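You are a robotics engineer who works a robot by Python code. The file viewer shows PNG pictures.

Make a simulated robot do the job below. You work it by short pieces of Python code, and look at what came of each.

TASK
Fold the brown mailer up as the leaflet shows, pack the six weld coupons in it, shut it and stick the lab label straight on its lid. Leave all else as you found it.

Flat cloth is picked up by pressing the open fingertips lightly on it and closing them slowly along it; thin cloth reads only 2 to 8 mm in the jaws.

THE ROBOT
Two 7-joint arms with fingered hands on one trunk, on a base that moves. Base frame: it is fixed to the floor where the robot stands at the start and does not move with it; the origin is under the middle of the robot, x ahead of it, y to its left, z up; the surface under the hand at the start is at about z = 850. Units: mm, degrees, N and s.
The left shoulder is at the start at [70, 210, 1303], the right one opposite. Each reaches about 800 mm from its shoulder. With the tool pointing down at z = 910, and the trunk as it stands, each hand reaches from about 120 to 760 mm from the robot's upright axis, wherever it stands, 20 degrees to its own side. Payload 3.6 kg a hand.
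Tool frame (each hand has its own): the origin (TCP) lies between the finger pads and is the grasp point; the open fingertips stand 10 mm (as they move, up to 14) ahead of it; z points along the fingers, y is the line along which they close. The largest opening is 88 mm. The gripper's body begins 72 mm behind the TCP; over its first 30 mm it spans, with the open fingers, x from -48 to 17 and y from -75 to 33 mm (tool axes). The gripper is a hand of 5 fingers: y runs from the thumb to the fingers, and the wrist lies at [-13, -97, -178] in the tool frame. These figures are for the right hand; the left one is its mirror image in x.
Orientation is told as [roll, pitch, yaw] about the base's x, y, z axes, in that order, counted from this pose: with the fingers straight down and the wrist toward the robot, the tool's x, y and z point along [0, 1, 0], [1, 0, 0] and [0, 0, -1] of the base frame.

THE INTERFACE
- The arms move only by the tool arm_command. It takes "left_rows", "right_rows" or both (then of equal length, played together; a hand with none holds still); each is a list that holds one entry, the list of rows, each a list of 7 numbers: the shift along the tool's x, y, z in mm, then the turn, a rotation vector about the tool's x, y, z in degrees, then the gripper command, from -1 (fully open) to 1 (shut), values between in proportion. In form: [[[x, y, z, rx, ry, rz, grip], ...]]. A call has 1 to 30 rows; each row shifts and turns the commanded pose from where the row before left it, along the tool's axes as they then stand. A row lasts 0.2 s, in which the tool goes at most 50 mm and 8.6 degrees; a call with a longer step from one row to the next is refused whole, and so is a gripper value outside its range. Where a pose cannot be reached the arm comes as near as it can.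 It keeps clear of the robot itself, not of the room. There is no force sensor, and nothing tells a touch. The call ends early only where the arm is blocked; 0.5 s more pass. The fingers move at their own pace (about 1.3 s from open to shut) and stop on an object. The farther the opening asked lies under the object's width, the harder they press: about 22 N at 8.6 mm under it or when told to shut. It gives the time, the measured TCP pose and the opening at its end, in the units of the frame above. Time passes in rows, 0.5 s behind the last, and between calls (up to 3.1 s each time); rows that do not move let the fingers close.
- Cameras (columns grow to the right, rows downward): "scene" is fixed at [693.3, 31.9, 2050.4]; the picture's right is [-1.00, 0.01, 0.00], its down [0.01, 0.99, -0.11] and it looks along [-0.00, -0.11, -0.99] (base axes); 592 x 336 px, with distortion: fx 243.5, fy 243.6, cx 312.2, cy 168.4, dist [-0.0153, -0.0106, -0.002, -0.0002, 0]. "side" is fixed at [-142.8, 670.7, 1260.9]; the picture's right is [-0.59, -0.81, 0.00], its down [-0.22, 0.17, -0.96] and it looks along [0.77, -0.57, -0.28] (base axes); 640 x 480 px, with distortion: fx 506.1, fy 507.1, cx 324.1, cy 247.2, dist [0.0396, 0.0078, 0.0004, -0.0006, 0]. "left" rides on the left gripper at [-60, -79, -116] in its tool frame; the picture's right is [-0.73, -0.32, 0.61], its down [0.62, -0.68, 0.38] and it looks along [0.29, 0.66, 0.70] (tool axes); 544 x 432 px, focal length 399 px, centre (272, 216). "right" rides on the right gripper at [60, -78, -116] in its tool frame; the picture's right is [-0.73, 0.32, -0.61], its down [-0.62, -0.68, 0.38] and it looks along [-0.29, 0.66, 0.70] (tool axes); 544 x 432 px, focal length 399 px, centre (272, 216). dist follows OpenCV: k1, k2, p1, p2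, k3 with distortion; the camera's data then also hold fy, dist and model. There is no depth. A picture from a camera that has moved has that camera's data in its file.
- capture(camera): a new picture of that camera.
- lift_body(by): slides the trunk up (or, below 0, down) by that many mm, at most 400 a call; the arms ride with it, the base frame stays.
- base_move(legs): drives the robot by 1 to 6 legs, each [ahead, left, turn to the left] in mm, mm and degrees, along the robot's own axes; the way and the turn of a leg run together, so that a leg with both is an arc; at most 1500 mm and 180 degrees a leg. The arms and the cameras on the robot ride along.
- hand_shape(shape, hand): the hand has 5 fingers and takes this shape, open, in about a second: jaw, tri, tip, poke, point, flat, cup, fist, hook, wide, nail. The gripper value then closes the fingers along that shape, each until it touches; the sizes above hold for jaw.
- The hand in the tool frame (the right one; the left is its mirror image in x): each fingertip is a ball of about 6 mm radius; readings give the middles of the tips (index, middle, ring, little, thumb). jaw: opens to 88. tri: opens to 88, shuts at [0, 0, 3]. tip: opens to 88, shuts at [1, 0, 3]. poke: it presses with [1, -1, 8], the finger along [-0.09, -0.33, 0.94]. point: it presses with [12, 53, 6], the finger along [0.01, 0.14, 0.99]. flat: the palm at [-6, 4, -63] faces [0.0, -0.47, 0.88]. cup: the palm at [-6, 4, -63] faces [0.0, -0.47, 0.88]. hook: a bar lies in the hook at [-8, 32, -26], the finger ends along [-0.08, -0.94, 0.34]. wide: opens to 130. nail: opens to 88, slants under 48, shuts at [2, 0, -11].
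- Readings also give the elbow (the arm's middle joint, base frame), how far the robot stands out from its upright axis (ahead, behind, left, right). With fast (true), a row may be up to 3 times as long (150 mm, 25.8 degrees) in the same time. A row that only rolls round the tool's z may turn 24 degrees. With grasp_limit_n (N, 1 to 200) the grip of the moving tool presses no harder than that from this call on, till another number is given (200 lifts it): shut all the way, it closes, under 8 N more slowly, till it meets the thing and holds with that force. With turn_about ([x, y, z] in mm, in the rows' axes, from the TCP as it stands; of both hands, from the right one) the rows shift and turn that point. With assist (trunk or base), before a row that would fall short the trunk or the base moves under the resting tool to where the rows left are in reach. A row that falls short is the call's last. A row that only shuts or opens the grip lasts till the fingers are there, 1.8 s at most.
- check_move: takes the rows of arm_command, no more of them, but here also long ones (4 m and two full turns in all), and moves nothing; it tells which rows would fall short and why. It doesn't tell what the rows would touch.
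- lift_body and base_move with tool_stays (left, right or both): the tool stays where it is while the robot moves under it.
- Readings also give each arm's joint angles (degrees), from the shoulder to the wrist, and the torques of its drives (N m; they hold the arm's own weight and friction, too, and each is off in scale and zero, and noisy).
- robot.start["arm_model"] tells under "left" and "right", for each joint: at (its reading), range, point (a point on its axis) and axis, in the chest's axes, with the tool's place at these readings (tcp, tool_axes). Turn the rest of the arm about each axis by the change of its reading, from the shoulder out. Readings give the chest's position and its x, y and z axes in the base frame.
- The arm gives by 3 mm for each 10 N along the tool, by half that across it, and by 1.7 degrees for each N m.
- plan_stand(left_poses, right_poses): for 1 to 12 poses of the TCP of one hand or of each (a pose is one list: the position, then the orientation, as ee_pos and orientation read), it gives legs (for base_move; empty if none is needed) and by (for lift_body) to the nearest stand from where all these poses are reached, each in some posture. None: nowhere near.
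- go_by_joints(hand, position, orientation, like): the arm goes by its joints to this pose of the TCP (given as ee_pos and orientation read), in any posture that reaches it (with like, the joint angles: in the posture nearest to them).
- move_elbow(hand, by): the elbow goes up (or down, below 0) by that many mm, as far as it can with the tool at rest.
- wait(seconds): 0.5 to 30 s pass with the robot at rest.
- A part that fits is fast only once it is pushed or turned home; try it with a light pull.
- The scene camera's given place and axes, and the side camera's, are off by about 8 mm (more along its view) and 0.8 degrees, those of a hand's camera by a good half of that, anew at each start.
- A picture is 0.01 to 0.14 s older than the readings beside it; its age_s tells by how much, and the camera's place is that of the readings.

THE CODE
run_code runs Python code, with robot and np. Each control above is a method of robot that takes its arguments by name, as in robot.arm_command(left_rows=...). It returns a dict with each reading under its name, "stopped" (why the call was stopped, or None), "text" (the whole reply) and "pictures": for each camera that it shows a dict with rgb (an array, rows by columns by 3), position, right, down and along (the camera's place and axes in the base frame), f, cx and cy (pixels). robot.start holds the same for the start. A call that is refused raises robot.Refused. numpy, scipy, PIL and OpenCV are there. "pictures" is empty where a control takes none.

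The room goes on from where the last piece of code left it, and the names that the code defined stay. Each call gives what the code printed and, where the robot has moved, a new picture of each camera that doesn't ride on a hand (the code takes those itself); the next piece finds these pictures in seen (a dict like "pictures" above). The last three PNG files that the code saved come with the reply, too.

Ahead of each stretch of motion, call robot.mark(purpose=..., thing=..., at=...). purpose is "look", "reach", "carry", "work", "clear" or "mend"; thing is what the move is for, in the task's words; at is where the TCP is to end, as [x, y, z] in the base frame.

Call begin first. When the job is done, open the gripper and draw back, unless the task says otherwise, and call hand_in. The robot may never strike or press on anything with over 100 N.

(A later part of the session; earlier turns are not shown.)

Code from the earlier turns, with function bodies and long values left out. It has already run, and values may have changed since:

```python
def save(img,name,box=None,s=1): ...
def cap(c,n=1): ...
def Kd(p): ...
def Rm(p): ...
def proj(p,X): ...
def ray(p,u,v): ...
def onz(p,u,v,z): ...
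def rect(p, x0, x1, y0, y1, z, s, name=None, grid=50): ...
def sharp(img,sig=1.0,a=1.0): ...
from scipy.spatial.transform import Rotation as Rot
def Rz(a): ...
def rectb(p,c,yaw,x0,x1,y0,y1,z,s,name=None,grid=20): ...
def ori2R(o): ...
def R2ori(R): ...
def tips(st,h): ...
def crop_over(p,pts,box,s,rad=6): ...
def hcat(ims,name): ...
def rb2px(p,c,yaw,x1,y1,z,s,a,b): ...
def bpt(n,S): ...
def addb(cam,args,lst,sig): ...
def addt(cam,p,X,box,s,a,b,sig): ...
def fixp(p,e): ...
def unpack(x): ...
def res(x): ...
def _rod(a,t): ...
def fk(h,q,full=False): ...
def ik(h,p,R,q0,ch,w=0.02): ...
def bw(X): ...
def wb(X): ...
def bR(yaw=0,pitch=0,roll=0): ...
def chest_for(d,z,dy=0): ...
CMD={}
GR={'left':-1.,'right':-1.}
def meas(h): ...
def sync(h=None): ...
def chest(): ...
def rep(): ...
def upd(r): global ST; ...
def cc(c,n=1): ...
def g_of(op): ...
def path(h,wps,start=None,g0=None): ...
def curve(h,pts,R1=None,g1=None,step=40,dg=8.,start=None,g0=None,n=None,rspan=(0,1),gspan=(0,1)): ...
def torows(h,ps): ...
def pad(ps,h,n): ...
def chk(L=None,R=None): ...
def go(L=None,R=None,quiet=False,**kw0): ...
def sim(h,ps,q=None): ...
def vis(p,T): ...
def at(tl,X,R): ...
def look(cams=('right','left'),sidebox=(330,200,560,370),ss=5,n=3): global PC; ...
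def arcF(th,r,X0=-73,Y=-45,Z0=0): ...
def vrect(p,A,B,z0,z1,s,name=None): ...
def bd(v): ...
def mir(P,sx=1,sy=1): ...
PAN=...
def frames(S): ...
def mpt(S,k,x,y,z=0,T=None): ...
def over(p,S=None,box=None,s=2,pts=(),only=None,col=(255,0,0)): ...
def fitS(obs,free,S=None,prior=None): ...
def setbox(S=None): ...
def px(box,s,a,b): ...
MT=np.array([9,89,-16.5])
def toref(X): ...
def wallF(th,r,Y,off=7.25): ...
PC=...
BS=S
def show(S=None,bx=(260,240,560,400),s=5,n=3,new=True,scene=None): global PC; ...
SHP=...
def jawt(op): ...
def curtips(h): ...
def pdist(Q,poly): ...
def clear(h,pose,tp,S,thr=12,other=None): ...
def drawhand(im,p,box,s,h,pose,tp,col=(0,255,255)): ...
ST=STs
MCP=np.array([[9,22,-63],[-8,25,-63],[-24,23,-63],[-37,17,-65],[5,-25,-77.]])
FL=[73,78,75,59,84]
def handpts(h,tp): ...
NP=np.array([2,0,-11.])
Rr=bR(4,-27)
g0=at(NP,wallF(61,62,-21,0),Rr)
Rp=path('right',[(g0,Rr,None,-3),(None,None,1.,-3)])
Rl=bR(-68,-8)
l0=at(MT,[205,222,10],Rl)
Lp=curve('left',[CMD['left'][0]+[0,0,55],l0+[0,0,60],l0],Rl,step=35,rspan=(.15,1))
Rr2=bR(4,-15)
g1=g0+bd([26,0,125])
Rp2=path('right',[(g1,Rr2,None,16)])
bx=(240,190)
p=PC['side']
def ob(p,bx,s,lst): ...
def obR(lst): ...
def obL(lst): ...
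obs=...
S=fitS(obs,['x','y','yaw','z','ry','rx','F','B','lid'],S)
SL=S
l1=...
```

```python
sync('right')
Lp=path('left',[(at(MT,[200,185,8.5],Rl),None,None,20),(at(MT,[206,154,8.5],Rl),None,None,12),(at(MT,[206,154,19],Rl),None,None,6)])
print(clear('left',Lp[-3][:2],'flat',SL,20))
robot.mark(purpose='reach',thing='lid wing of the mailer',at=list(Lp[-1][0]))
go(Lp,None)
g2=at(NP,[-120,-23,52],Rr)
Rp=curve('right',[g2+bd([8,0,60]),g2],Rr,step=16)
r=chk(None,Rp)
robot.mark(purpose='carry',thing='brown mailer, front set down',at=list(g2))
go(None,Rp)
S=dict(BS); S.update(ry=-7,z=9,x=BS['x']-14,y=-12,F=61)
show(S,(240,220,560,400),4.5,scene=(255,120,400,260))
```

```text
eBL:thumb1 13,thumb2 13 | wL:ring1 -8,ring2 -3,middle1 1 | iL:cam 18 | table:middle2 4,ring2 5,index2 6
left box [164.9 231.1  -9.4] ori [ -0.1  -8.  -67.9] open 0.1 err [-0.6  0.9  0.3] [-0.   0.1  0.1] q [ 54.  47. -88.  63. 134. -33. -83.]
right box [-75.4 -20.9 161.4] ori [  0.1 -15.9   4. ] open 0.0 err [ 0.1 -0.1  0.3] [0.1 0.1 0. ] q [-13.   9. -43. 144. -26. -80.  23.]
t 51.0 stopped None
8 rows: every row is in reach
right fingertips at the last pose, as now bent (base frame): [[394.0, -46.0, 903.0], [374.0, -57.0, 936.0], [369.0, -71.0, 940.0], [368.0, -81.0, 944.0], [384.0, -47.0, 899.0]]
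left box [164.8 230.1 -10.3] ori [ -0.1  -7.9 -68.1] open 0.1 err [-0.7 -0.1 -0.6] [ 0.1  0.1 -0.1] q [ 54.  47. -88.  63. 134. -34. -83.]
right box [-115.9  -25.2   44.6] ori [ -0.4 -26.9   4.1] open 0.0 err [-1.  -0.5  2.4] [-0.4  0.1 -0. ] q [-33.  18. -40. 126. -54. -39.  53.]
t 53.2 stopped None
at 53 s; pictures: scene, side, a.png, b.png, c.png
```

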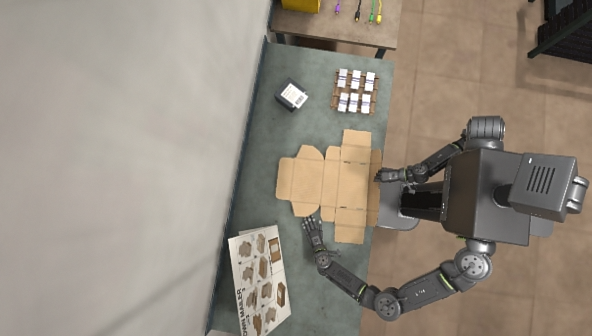

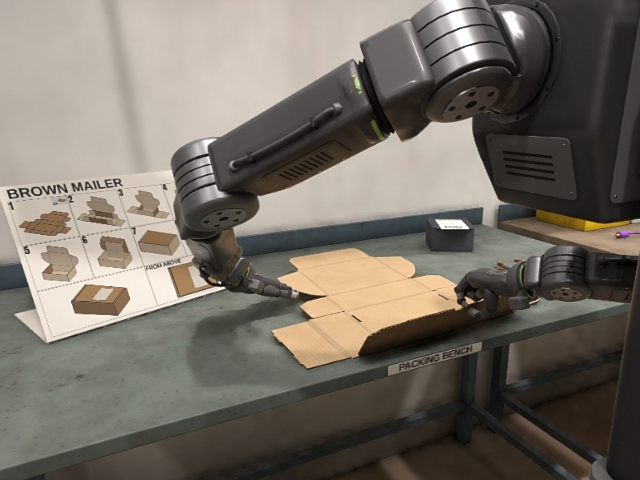

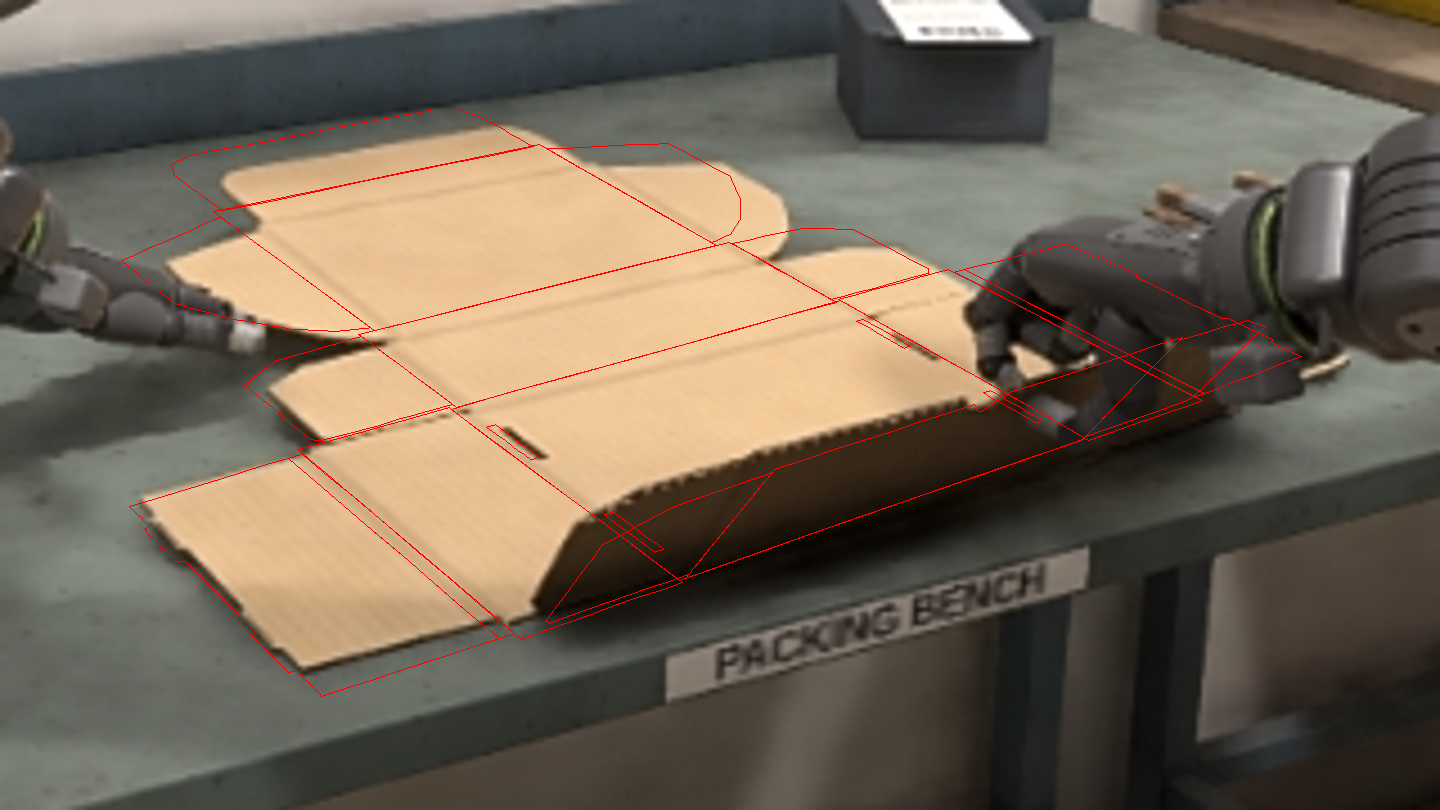

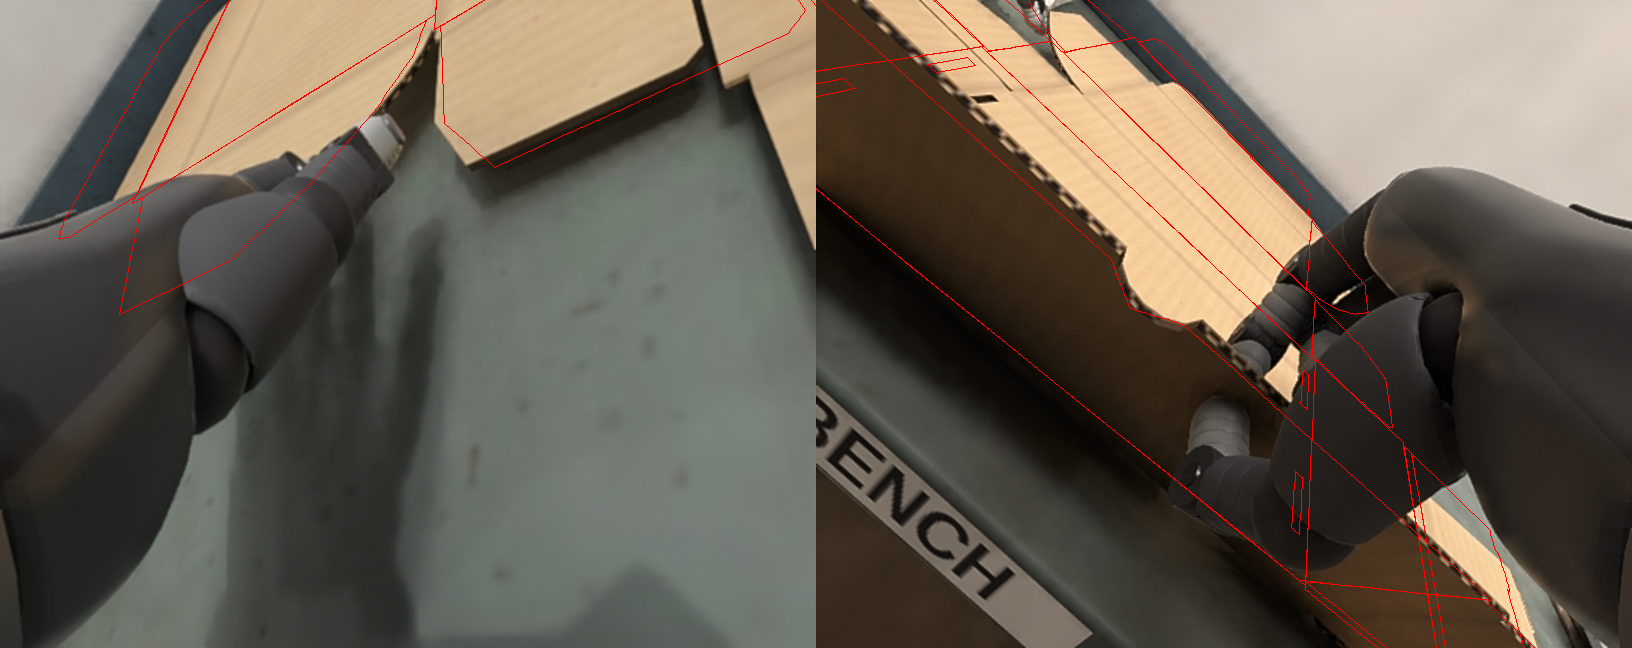

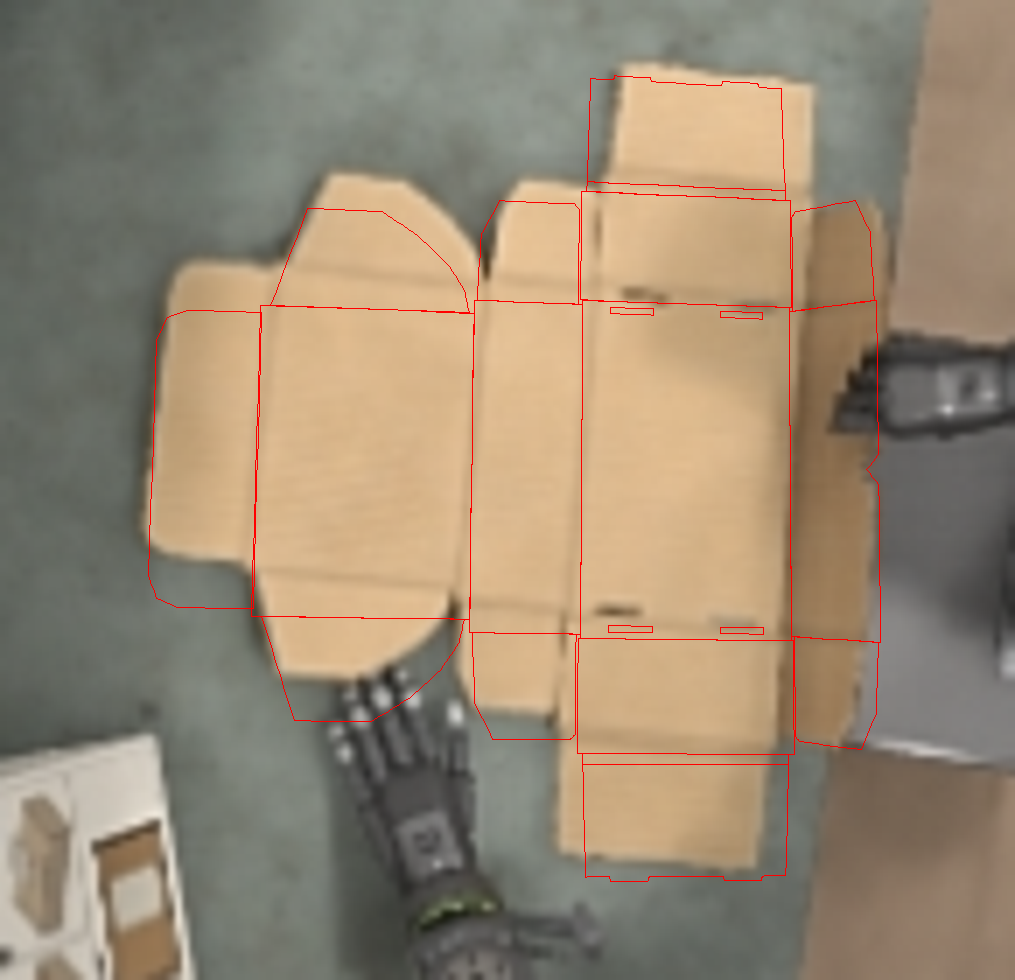

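```python
def z0(obs): return [(a,k,(*q,0) if len(q)==2 else q,uv) for a,k,q,uv in obs]
obs=z0(ob(PC['side'],(240,220),4.5,[('wL',(271.5,175.3),165,265),('eBL',(135.7,186.7),268,389),('iL',(70.6,278.5),138,498),('iL',(-70.6,278.5),302,668),('base',(40,111.3,1.2),523,442),('base',(40,-111.3,1.2),922,346),('wR',(271.5,-175.3),722,162),('tuck',(352,101),222,186),('eFL',(-82,186.7),535,603),('F',(-153,10),965,400)])+obL([('eBL',(135.7,186.7,1.2),468,165),('eBL',(148.5,162.5,1.2),436,122),('oL',(77,196,1.2),726,84)])+obR([('F',(-153,10),1122,250),('F',(-153,-10),1200,321)])+ob(PC['scene'],(255,120),7,[('iR',(70.6,-278.5),622,63),('iR',(-70.6,-278.5),815,86),('iL',(70.6,278.5),557,851),('wR',(271.5,-175.3),330,174),('wL',(271.5,175.3),283,674)]))
S=fitS(obs,['x','y','yaw','z','ry','rx','F','B'],S); BS=S; setbox(); rep()
print(wb(tips(ST,'left')))
for k,q in [('tuck',(372,80)),('tuck',(372,-80)),('wL',(271.5,175)),('wL',(219,175)),('wL',(193,159)),('wR',(271,-175)),('iR',(70,-278)),('iR',(-70,-278)),('iL',(-70,278)),('base',(-75,0)),('base',(75,0))]: print(k,q,wb(mpt(S,k,*q)))
print(clear('left',meas('left'),curtips('left'),S,20))
show(S,(240,220,560,400),4.5,new=False); over(cc('side',12),S,box=(255,265,335,320),s=14,pts=tips(ST,'left')).save('c.png')
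```

```text
{'x': np.float64(-36.4), 'y': np.float64(-22.4), 'yaw': np.float64(3.5), 'z': np.float64(4.7), 'ry': np.float64(-3.0), 'rx': np.float64(-0.2), 'F': np.float64(58.7), 'B': np.float64(2.7)} res [ 0.6  0.7  0.5 -0.3  0.8  0.4  0.1 -0.2  0.7 -0.2 -1.1 -0.4  0.8  0.1  1.9  0.5 -0.9 -0.4  1.5 -0.7 -0.5 -0.2 -1.4  0.5  1.7  0.1  1.1  1.2 -3.9 -1.3 -0.1
 -0.2 -0.3 -0.4 -0.7 -0.4 -0.  -0.8 -0.9 -0.6]
left box [159.  245.2 -10.3] ori [ -0.1  -7.9 -63.5] open 0.1 err [-0.7 -0.2 -0.6] [ 0.   0.1 -0.1] q [ 54.  47. -88.  63. 134. -34. -83.]
right box [-100.4  -31.7   44.6] ori [ -0.4 -26.9   8.7] open 0.0 err [-0.9 -0.6  2.4] [-0.4  0.  -0. ] q [-33.  18. -40. 126. -54. -39.  53.]
t 53.2 stopped None
[[185.6 171.6  21.1]
 [204.9 172.8  17.4]
 [218.1 186.7  20.8]
 [226.8 211.7  29.8]
 [147.7 192.   36.2]]
tuck (372, 80) [370.4  80.1  39.2]
tuck (372, -80) [370.4 -79.9  39.8]
wL (271.5, 175) [270.5 175.   28.8]
wL (219, 175) [218.2 175.   23.6]
wL (193, 159) [192.3 159.   21. ]
wR (271, -175) [ 269.9 -175.    30.1]
iR (70, -278) [  69.8 -278.    10.7]
iR (-70, -278) [ -70.  -278.     3.4]
iL (-70, 278) [-69.8 278.    1.2]
base (-75, 0) [-74.9  -0.    2. ]
base (75, 0) [74.9  0.   9.9]
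eBL:thumb2 18 | wL:middle2 -0,ring2 4,index2 7 | table:middle2 11,ring2 15,index2 15
at 53 s; pictures: a.png, b.png, c.png
```

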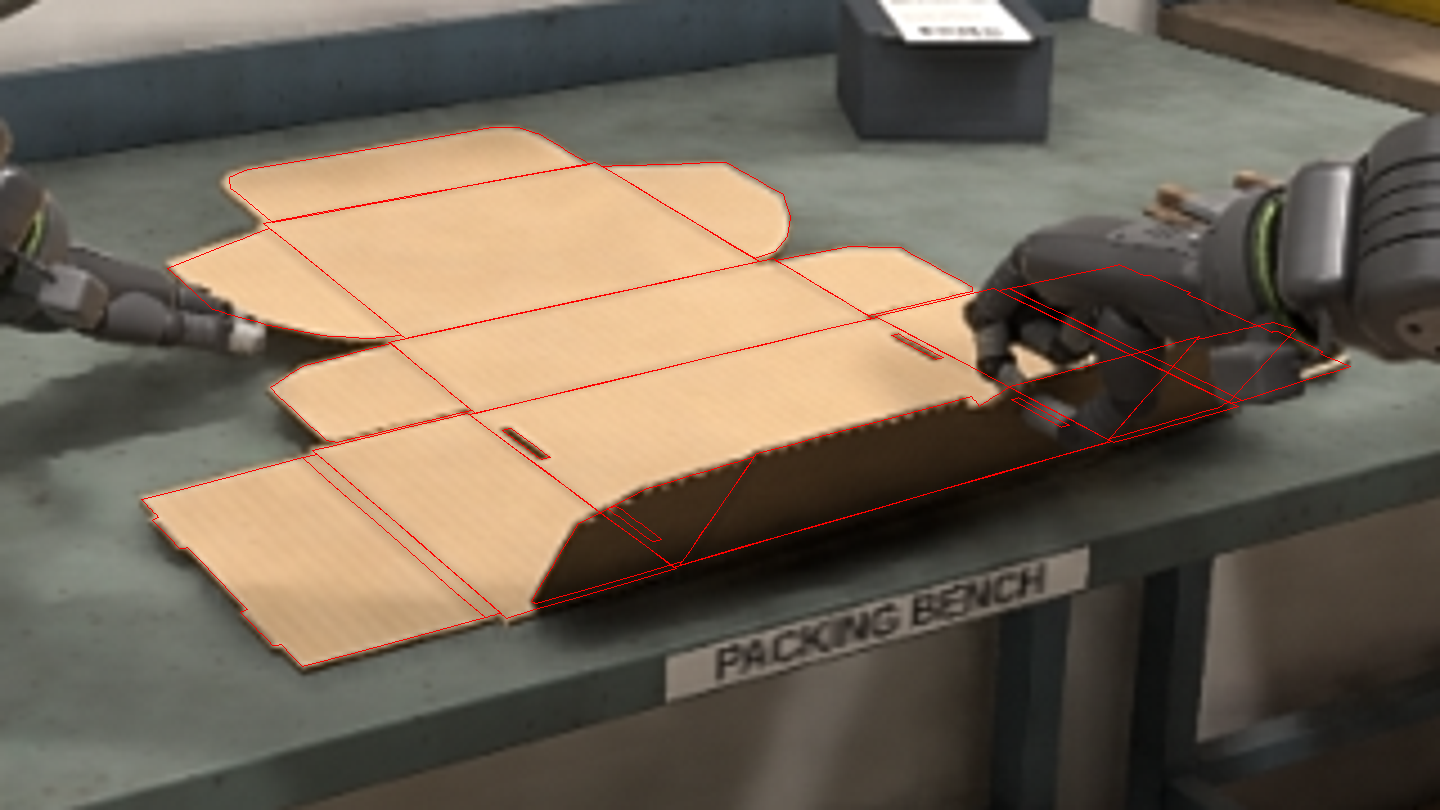

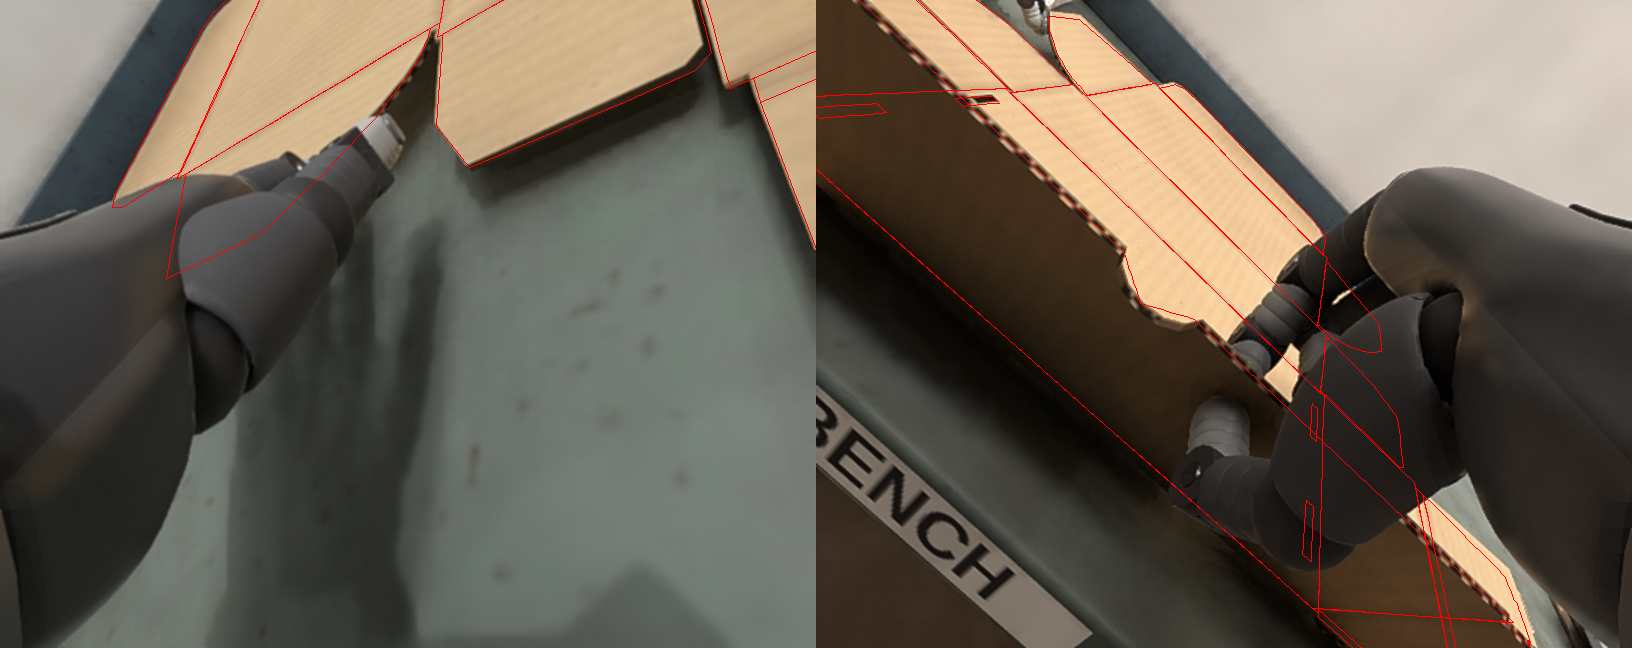

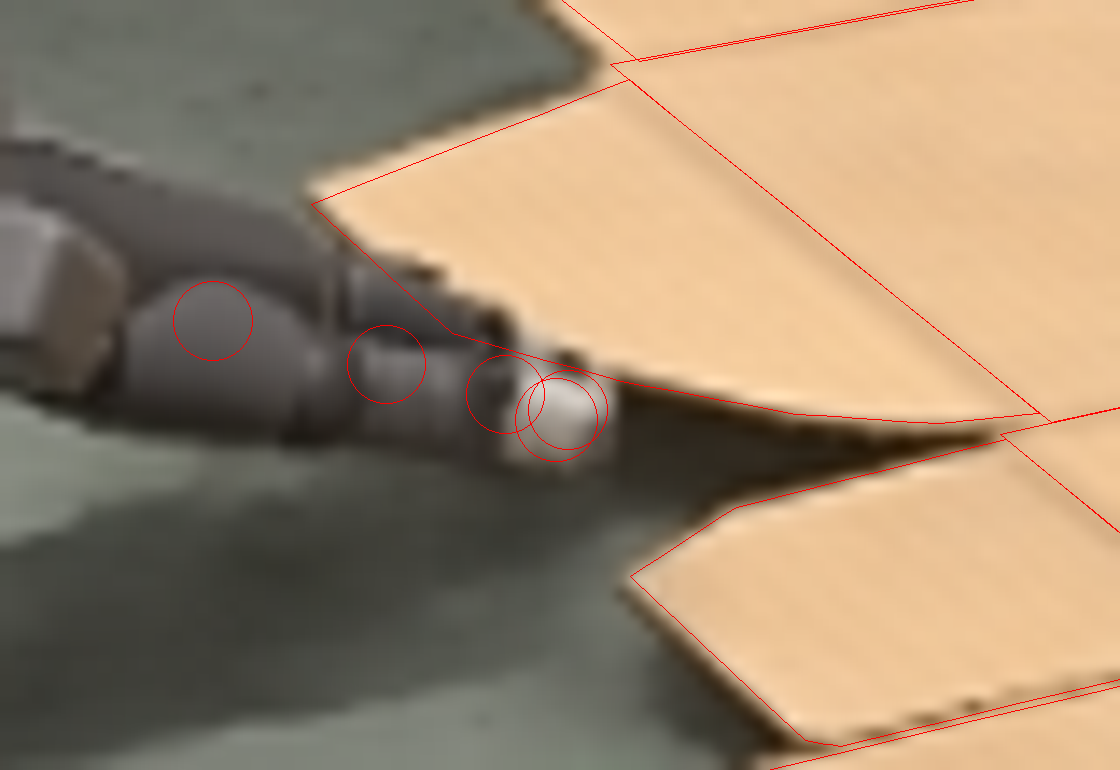

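```python
NP2=np.array([3,-5,-12.]); c0=wb(CMD['right'][0]+CMD['right'][1]@NP2); m0=wb(meas('right')[0]+meas('right')[1]@NP2); print(c0,m0)
Rp=[]
for t in np.linspace(0,1,6)[1:]:
    th=np.radians(55-19*t); Rr=bR(8.7,-27-8*t); X=np.array([-75-60*np.cos(th)-3*t,c0[1],2+60*np.sin(th)-2.4]); Rp.append((at(NP2,X,Rr),Rr,1.))
LN=np.array([9,97.6,-20.8]); n0=wb(CMD['left'][0]+CMD['left'][1]@LN); print(n0)
Rl=bR(-66,-25)
Lp=path('left',[(at(LN,n0+[3,-6,6],Rl),Rl,None,-5),(at(LN,n0+[24,-34,8],Rl),Rl,None,-4)])
print(clear('left',Lp[-1][:2],'flat',BS,15)); print(clear('right',Rp[-1][:2],curtips('right'),dict(BS,F=39),15))
r=chk(Lp,Rp)
if 'every row' in r['text']:
    robot.mark(purpose='mend',thing='lid wing of the mailer',at=list(Lp[-1][0]))
    go(Lp,Rp); print(wb(tips(ST,'left')))
    S=dict(BS); S.update(ry=-5,z=7,F=41,B=2)
    show(S,(240,220,560,400),4.5,scene=(255,120,400,260))
```

```text
[-109.7  -29.6   50.6] [-110.6  -30.2   53. ]
[209.6 165.5  24.5]
wL:ring2 -6,middle2 -6,index2 -4
F:index2 -5,ring1 -1,ring2 -1 | table:thumb1 14,thumb2 14
9 rows: every row is in reach
left fingertips at the last pose, as now bent (base frame): [[726.0, 83.0, 877.0], [746.0, 80.0, 875.0], [761.0, 92.0, 876.0], [773.0, 117.0, 880.0], [691.0, 112.0, 880.0]]
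right fingertips at the last pose, as now bent (base frame): [[376.0, -44.0, 889.0], [353.0, -56.0, 918.0], [348.0, -70.0, 922.0], [346.0, -80.0, 924.0], [367.0, -45.0, 883.0]]
left box [192.5 199.6 -27.6] ori [  0.  -25.  -66.1] open 0.1 err [-0.5 -1.   0. ] [-0.  -0.  -0.1] q [  44.   28.  -62.   32.  143.  -53. -111.]
right box [-116.8  -30.9   29.4] ori [ -0.2 -34.7   8.8] open 0.3 err [-1.6 -0.   1.5] [-0.2  0.3  0. ] q [-40.  15. -35. 119. -83. -26.  78.]
t 55.8 stopped None
[[210.6 136.5  25.2]
 [230.5 135.4  24.2]
 [243.8 150.1  25.3]
 [252.8 176.3  28.5]
 [172.4 161.2  29.3]]
at 56 s; pictures: scene, side, a.png, b.png, c.png
```

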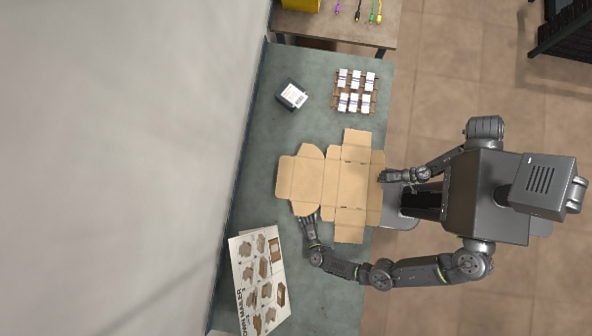

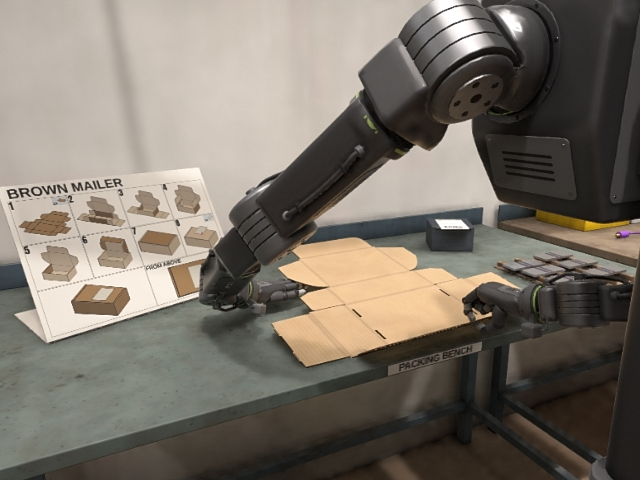

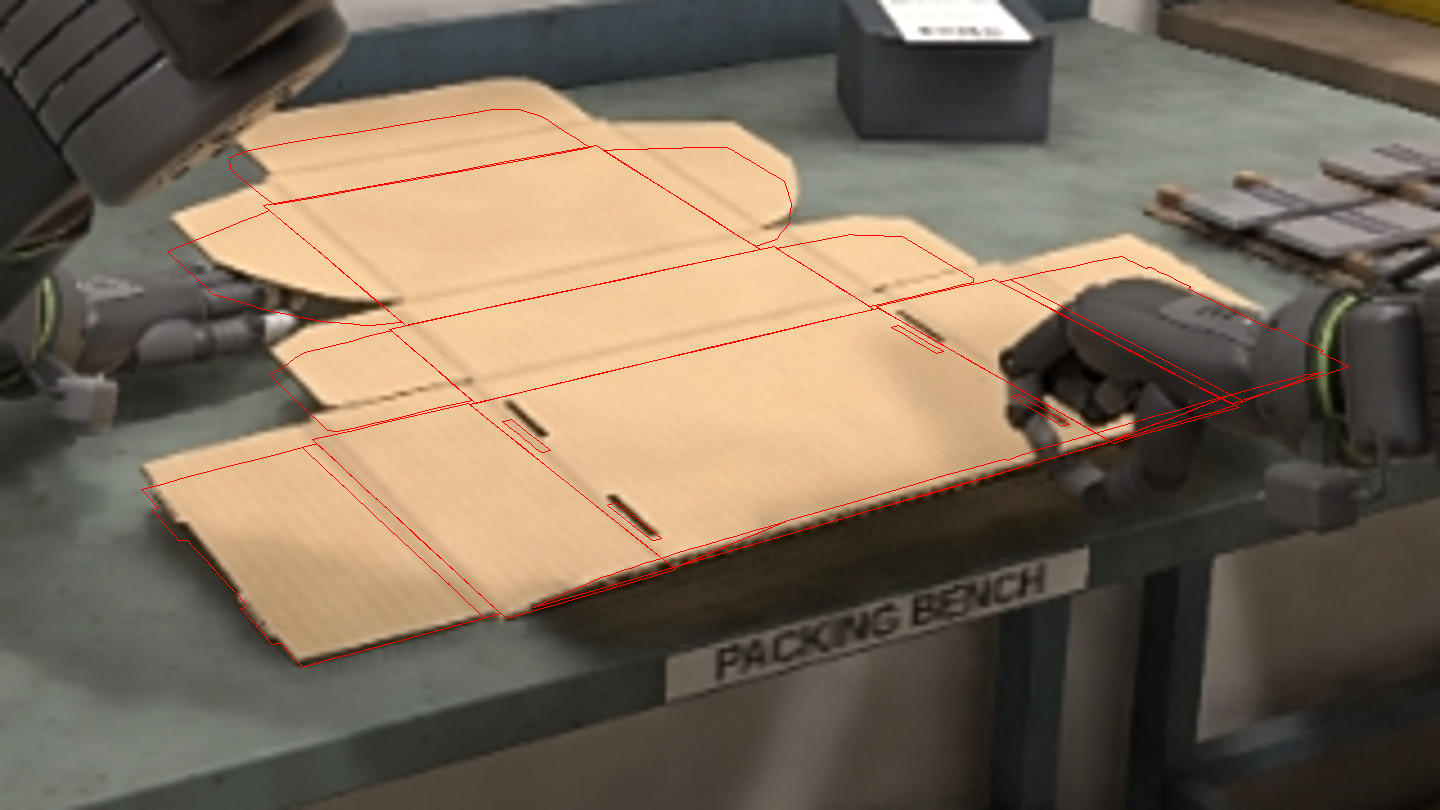

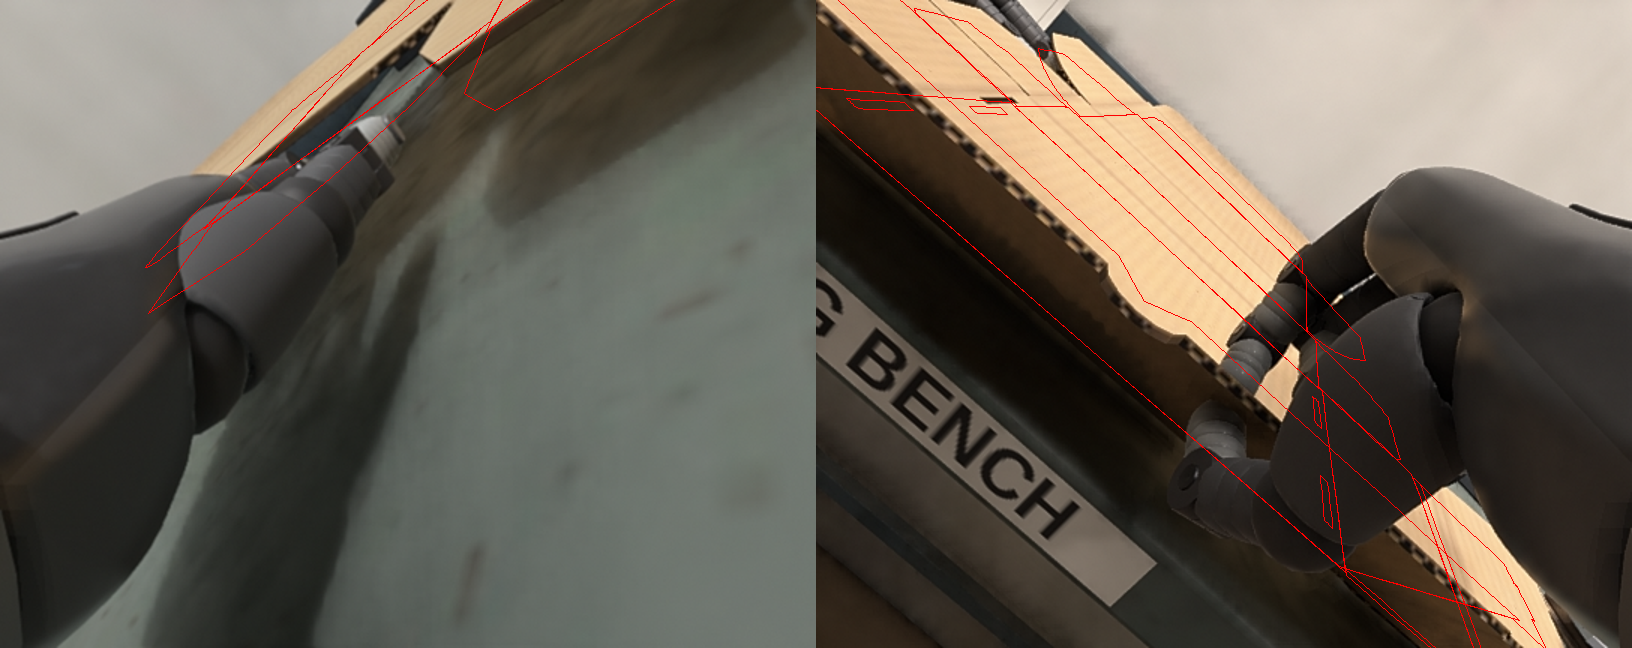

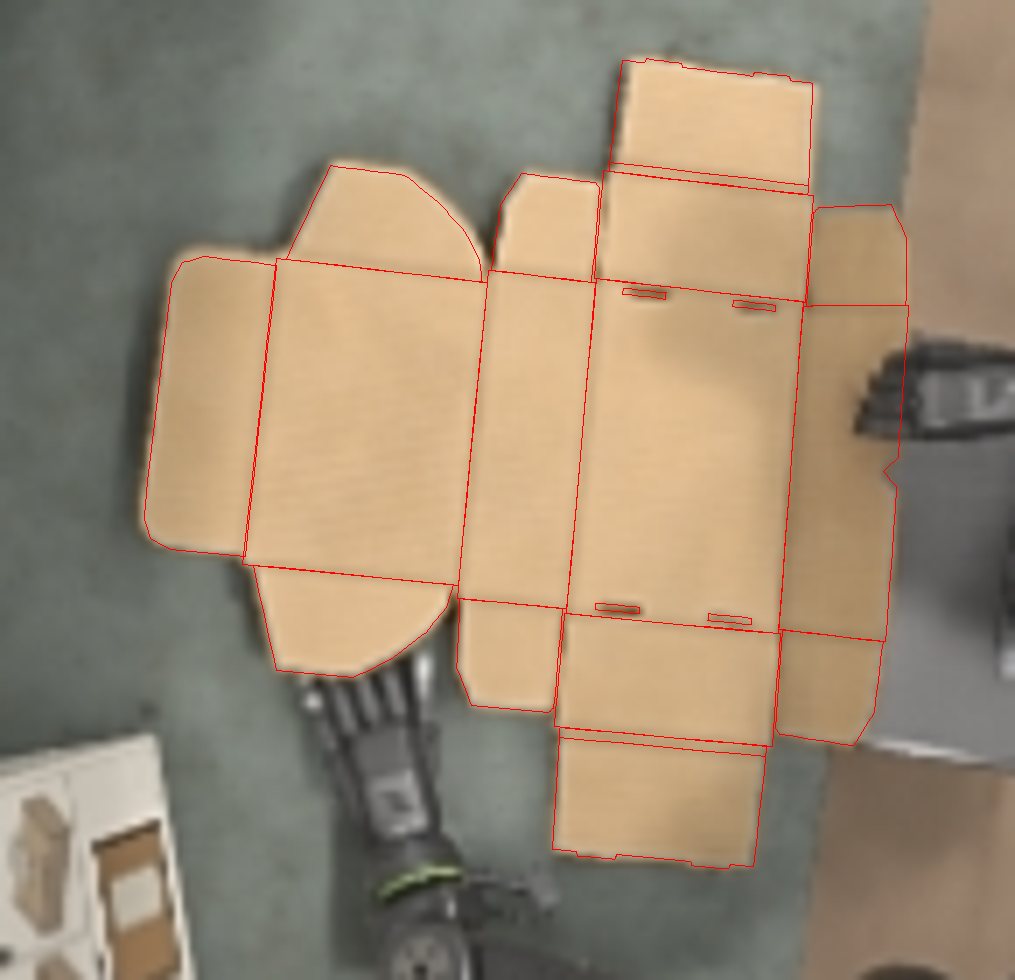

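```python
BS.update(y=BS['y']-1,yaw=3.2,z=0,ry=0,rx=0,B=0,F=58); setbox()
def Rax(ax,a): return Rot.from_rotvec(np.radians(a)*bd(ax)).as_matrix()
def touch(h,R,tl,tp,S,panel,q,ndir=-1,gap=0):
    """put tool point tl over panel point q (flat coords), backed off along the normal till the hand just touches the panel"""
    Rp_,t=frames(S)[panel]; o,lab=handpts(h,tp); base=(o[:,:3]-tl)@R.T
    for d in np.arange(60,-10,-.5):
        X=Rp_@np.array([q[0],q[1],ndir*d])+t; dd=pdist((base+X-t)@Rp_,PAN[panel][3])-o[:,3]-1.25
        if dd.min()<=gap: return X-R@tl,lab[dd.argmin()],d
    return X-R@tl,None,d
MTr=np.array([-9,89,-16.5])
RH=bR(32,3); hold=at(MTr,[-2,-12,-3],RH)
qr=np.array(ST['right_joint angles']); print(ik('right',hold,RH,qr,chest(),.1)); print(ik('right',hold+[0,0,70],RH,qr,chest(),.1))
q=np.array(ST['left_joint angles']); LB=[]
for th in [8,15,25,35,45,55,65,75,85,95,105,115,125,135]:
    yaw=np.interp(th,[8,30,70,135],[-66,-72,-90,-90]); pit=np.interp(th,[8,40,90,135],[-25,-22,-20,-15]); roll=np.interp(th,[8,50,135],[0,10,50])
    R=bR(yaw,pit); R=Rot.from_rotvec(-np.radians(roll)*(R@np.array([0,.88,.47]))*-1).as_matrix()@R
    S=dict(BS,B=th,lid=2); p,lb,d=touch('left',R,MT,'flat',S,'wL',(232,138))
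    q,e,mg=ik('left',p,R,q,chest(),.1); LB.append((p,R,-1.))
    print(th,lb,d,'thumbZ',wb(p+R@[-34,48,-40])[2].round(),wb(p+R@MT),q.round(),round(e,1),'|',clear('left',(p,R),'flat',S,10),'|| R',clear('right',(hold+[0,0,7],RH),'flat',S,20) if th in(8,115,125,135) else '')
```

```text
(array([  1. ,  33.8, -51.8, 119.3,   6.9, -60.6,  25.6]), np.float64(0.7098974218920661), np.float64(20.39734750765347))
(array([  1.9,  33.4, -47.1, 131.4,  11.1, -74. ,  23.5]), np.float64(0.7275459652233508), np.float64(6.96201699170372))
8 index1 26.0 thumbZ 4.0 [234.6 138.    0.1] [  46.   19.  -57.   13.  140.  -59. -118.] 9.0 | wL:index1 -0,index0 1,ring1 4 | table:thumb0 -7,little2 -7,ring2 -5 || R base:middle2 -4,ring2 -1,index2 1 | F:thumb0 -2,palm 6,thumb1 9 | table:middle2 -1,ring2 2,index2 3
15 index1 30.0 thumbZ 19.0 [234.7 138.   15.7] [  48.   19.  -56.   13.  136.  -61. -118.] 4.4 | wL:index1 -0,index0 1,index2 6 | table:thumb0 9 || R 
25 index0 34.5 thumbZ 41.0 [231.8 138.   39.1] [  47.   25.  -56.   25.  132.  -60. -113.] 0.3 | wL:index0 -0,index1 -0,index2 7 || R 
35 index0 38.0 thumbZ 64.0 [224.9 138.   62.9] [  46.   31.  -56.   37.  129.  -59. -109.] 0.2 | wL:index0 -0,index1 -0,thumb2 6 || R 
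45 index0 38.0 thumbZ 88.0 [212.  138.   87.9] [  47.   35.  -56.   45.  126.  -60. -107.] 0.1 | wL:index0 -0,index1 -0,thumb2 5 || R 
55 index1 35.5 thumbZ 109.0 [192.8 138.  111.7] [  46.   40.  -56.   54.  125.  -61. -107.] 0.0 | wL:index1 -0,index0 -0,index2 5 || R 
65 index1 32.5 thumbZ 126.0 [169.  138.  131.5] [  45.   44.  -55.   62.  124.  -61. -109.] 0.0 | wL:index1 -0,index0 1,index2 3 || R 
75 index1 30.5 thumbZ 138.0 [143.  138.  146.2] [  42.   49.  -54.   72.  124.  -58. -110.] 0.1 | wL:index1 -0,index2 2,index0 2 || R 
85 index1 29.5 thumbZ 145.0 [115.8 138.  155.8] [  37.   55.  -51.   83.  123.  -53. -111.] 0.1 | wL:index1 -0,index2 1,index0 2 || R 
95 index1 28.5 thumbZ 147.0 [ 87.4 138.  160.3] [  31.   60.  -49.   93.  123.  -47. -113.] 0.1 | wL:index1 -0,index2 1,index0 3 || R 
105 index1 27.5 thumbZ 144.0 [ 58.6 138.  159.7] [  25.   64.  -47.  101.  123.  -42. -116.] 0.1 | wL:index1 -0,index2 0,index0 3 || R 
115 index1 25.5 thumbZ 136.0 [ 29.6 138.  153.5] [  18.   68.  -44.  107.  123.  -36. -122.] 0.1 | wL:index1 -0,index2 -0,index0 4 || R base:middle2 -4,ring2 -1,index2 1 | F:thumb0 -2,palm 6,thumb1 9 | table:middle2 -1,ring2 2,index2 3
125 index2 24.5 thumbZ 124.0 [  3.1 138.  142.6] [  10.   71.  -40.  112.  124.  -31. -129.] 0.2 | wL:index2 -0,index1 0,index0 5 || R base:middle2 -4,ring2 -1,index2 1 | F:thumb0 -2,palm 6,thumb1 9 | table:middle2 -1,ring2 2,index2 3
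135 index2 24.0 thumbZ 107.0 [-20.7 138.  127.5] [   1.   71.  -35.  115.  125.  -27. -138.] 0.2 | wL:index2 -0,index1 1,index0 7 || R base:middle2 -4,ring2 -1,index2 1 | F:thumb0 -2,palm 6,thumb1 9 | lid:wrist 8 | tuck:wrist -10 | wR:wrist 12 | table:middle2 -1,ring2 2,index2 3
at 56 s; pictures: none, as the robot has not moved
```

```python
def mind(h,pose,tp,S,ks):
    o,lab=handpts(h,tp); W=o[:,:3]@pose[1].T+pose[0]; T=frames(S)
    return min((pdist((W-T[k][1])@T[k][0],PAN[k][3])-o[:,3]-1.25).min() for k in ks)
best=[]
for yaw in (20,35,50,65,80,90):
  for pit in (-10,-5,0,5):
    for X in (-10,0,10,20):
      for Y in (-30,-10,10):
        R=bR(yaw,pit); p=at(MTr,[X,Y,6],R); S=dict(BS,B=135,lid=2,F=60)
        a=mind('right',(p,R),'flat',S,['F','eFR','eFL']); b=mind('right',(p,R),'flat',S,['B','lid','tuck','wR','eBR'])
        best.append((round(min(a,b),1),yaw,pit,X,Y,round(a),round(b)))
best.sort(reverse=True); print([tuple(map(float,b)) for b in best[:12]])
q=np.array(ST['left_joint angles']); LB=[]
for th in [16,25,35,45,55,65,75,85,95,105,115,125,135]:
    yaw=np.interp(th,[12,30,70,135],[-66,-70,-90,-90]); pit=np.interp(th,[8,40,90,135],[-25,-24,-22,-18]); R=bR(yaw,pit)
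    S=dict(BS,B=th,lid=2); p,lb,d=touch('left',R,MT,'flat',S,'wL',(np.interp(th,[12,45],[229,232]),np.interp(th,[12,60],[136,140])))
    q,e,mg=ik('left',p,R,q,chest(),.1); LB.append((p,R,-1.))
    print(th,lb,d,wb(p+R@MT),q.round(),round(e,1),'|',clear('left',(p,R),'flat',S,10))
```

```text
[(3.6, 35.0, 0.0, 10.0, -30.0, 4.0, 5.0), (3.4, 65.0, -10.0, -10.0, -30.0, 8.0, 3.0), (2.4, 50.0, -10.0, 20.0, -30.0, 3.0, 2.0), (1.4, 50.0, 0.0, -10.0, -30.0, 1.0, 2.0), (1.2, 50.0, -5.0, 0.0, -30.0, 1.0, 6.0), (0.8, 50.0, -5.0, 0.0, -10.0, 1.0, 3.0), (0.5, 50.0, -10.0, 20.0, -10.0, 3.0, 1.0), (-0.3, 50.0, -5.0, 0.0, 10.0, 0.0, 1.0), (-1.2, 50.0, 0.0, -10.0, -10.0, 1.0, -1.0), (-1.3, 50.0, -10.0, 20.0, 10.0, 3.0, -1.0), (-2.5, 65.0, -10.0, 0.0, -30.0, 16.0, -2.0), (-3.2, 50.0, -5.0, 10.0, -30.0, 8.0, -3.0)]
16 index1 31.0 [232.2 136.3  16.7] [  47.   21.  -59.   17.  140.  -60. -115.] 2.0 | wL:index1 -0,index0 0,index2 6 | table:little2 10,thumb0 10
25 index0 35.5 [230.6 137.1  37.4] [  46.   26.  -58.   26.  136.  -59. -110.] 0.2 | wL:index0 -0,index1 -0,thumb2 6
35 index0 39.0 [224.8 137.9  61.6] [  47.   30.  -58.   34.  132.  -61. -105.] 0.1 | wL:index0 -0,index1 -0,thumb2 3
45 index0 38.5 [212.3 138.8  87.6] [  48.   33.  -58.   40.  130.  -64. -102.] 0.0 | wL:index0 -0,index1 -0,thumb2 3
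55 index1 36.0 [193.2 139.6 111.4] [  49.   37.  -59.   47.  129.  -67. -100.] 0.0 | wL:index1 -0,index0 1,index2 4
65 index1 32.0 [168.6 140.  131.7] [ 49.  41. -61.  54. 129. -69. -98.] 0.0 | wL:index1 -0,index2 2,index0 3
75 index1 29.5 [142.1 140.  146.4] [ 48.  47. -61.  64. 129. -68. -95.] 0.0 | wL:index1 -0,index2 1,index0 4
85 index1 27.5 [113.9 140.  155.9] [ 45.  53. -61.  76. 130. -64. -91.] 0.1 | wL:index1 -0,index2 0,index0 4
95 index2 25.5 [ 84.4 140.  160. ] [ 42.  58. -61.  85. 129. -60. -89.] 0.1 | wL:index2 -0,index1 -0,index0 4
105 index2 24.5 [ 55.8 140.  158.8] [ 39.  63. -61.  93. 129. -56. -88.] 0.0 | wL:index2 -0,index1 1,index0 6
115 index2 23.0 [ 27.4 140.  152.3] [ 35.  67. -61.  99. 128. -52. -88.] 0.0 | wL:index2 -0,index1 3,index0 8
125 index2 21.0 [  0.3 140.  140.5] [ 32.  70. -61. 104. 128. -48. -88.] 0.0 | wL:index2 -0,index1 5,thumb2 6
135 index2 18.5 [-24.5 140.  123.5] [ 28.  72. -61. 107. 127. -44. -90.] 0.0 | wL:index2 -0,thumb2 4,index1 6
at 56 s; pictures: none, as the robot has not moved
```

```python
c0=wb(CMD['right'][0]+CMD['right'][1]@NP2)
Rp=[]
for t in np.linspace(0,1,4)[1:]:
    th=np.radians(36+18*t); Rr=bR(9,-35+5*t); X=np.array([-77-60*np.cos(th)+t,c0[1],2+60*np.sin(th)-1.5]); Rp.append((at(NP2,X,Rr),Rr,1.))
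Rp+=path('right',[(None,None,g_of(34),-2)],start=Rp[-1][:2],g0=1.)
Rw=bR(20,-14); w=bw([-118,-48,100])
Rp+=curve('right',[Rp[-1][0]+bd([-22,0,34]),w],Rw,start=Rp[-1][:2],g0=g_of(34),step=18,rspan=(.3,1))
r=chk(None,Rp)
robot.mark(purpose='clear',thing='front wall of the mailer',at=list(w))
go(None,Rp)
upd(robot.hand_shape(shape='flat',hand='right')); GR['right']=-1.
S=dict(BS); S.update(ry=-5,z=7,F=58,B=2)
show(S,(240,220,560,400),4.5,scene=(255,120,400,260)); print(ST['right_fingertips'])
```

```text
9 rows: every row is in reach
right fingertips at the last pose, as now bent (base frame): [[376.0, -61.0, 963.0], [366.0, -74.0, 998.0], [366.0, -89.0, 1003.0], [366.0, -99.0, 1007.0], [364.0, -64.0, 959.0]]
left box [191.4 202.  -28. ] ori [  0.1 -25.  -65.8] open 0.1 err [-0.6 -0.7 -0.4] [ 0.  -0.1 -0. ] q [  44.   29.  -62.   32.  143.  -53. -111.]
right box [-117.6  -46.1   98.6] ori [ -0.3 -13.6  19.9] open 33.2 err [ 0.4  1.9 -1.4] [-0.4  0.3 -0.1] q [-23.  29. -42. 144. -19. -62.  29.]
t 59.5 stopped None
[[8.6, 80.2, -19.2], [-8.7, 86.2, -12.9], [-26.5, 74.6, -12.7], [-46.5, 54.6, -21.5], [40.1, 43.7, -37.9]]
at 60 s; pictures: scene, side, a.png, b.png, c.png
```

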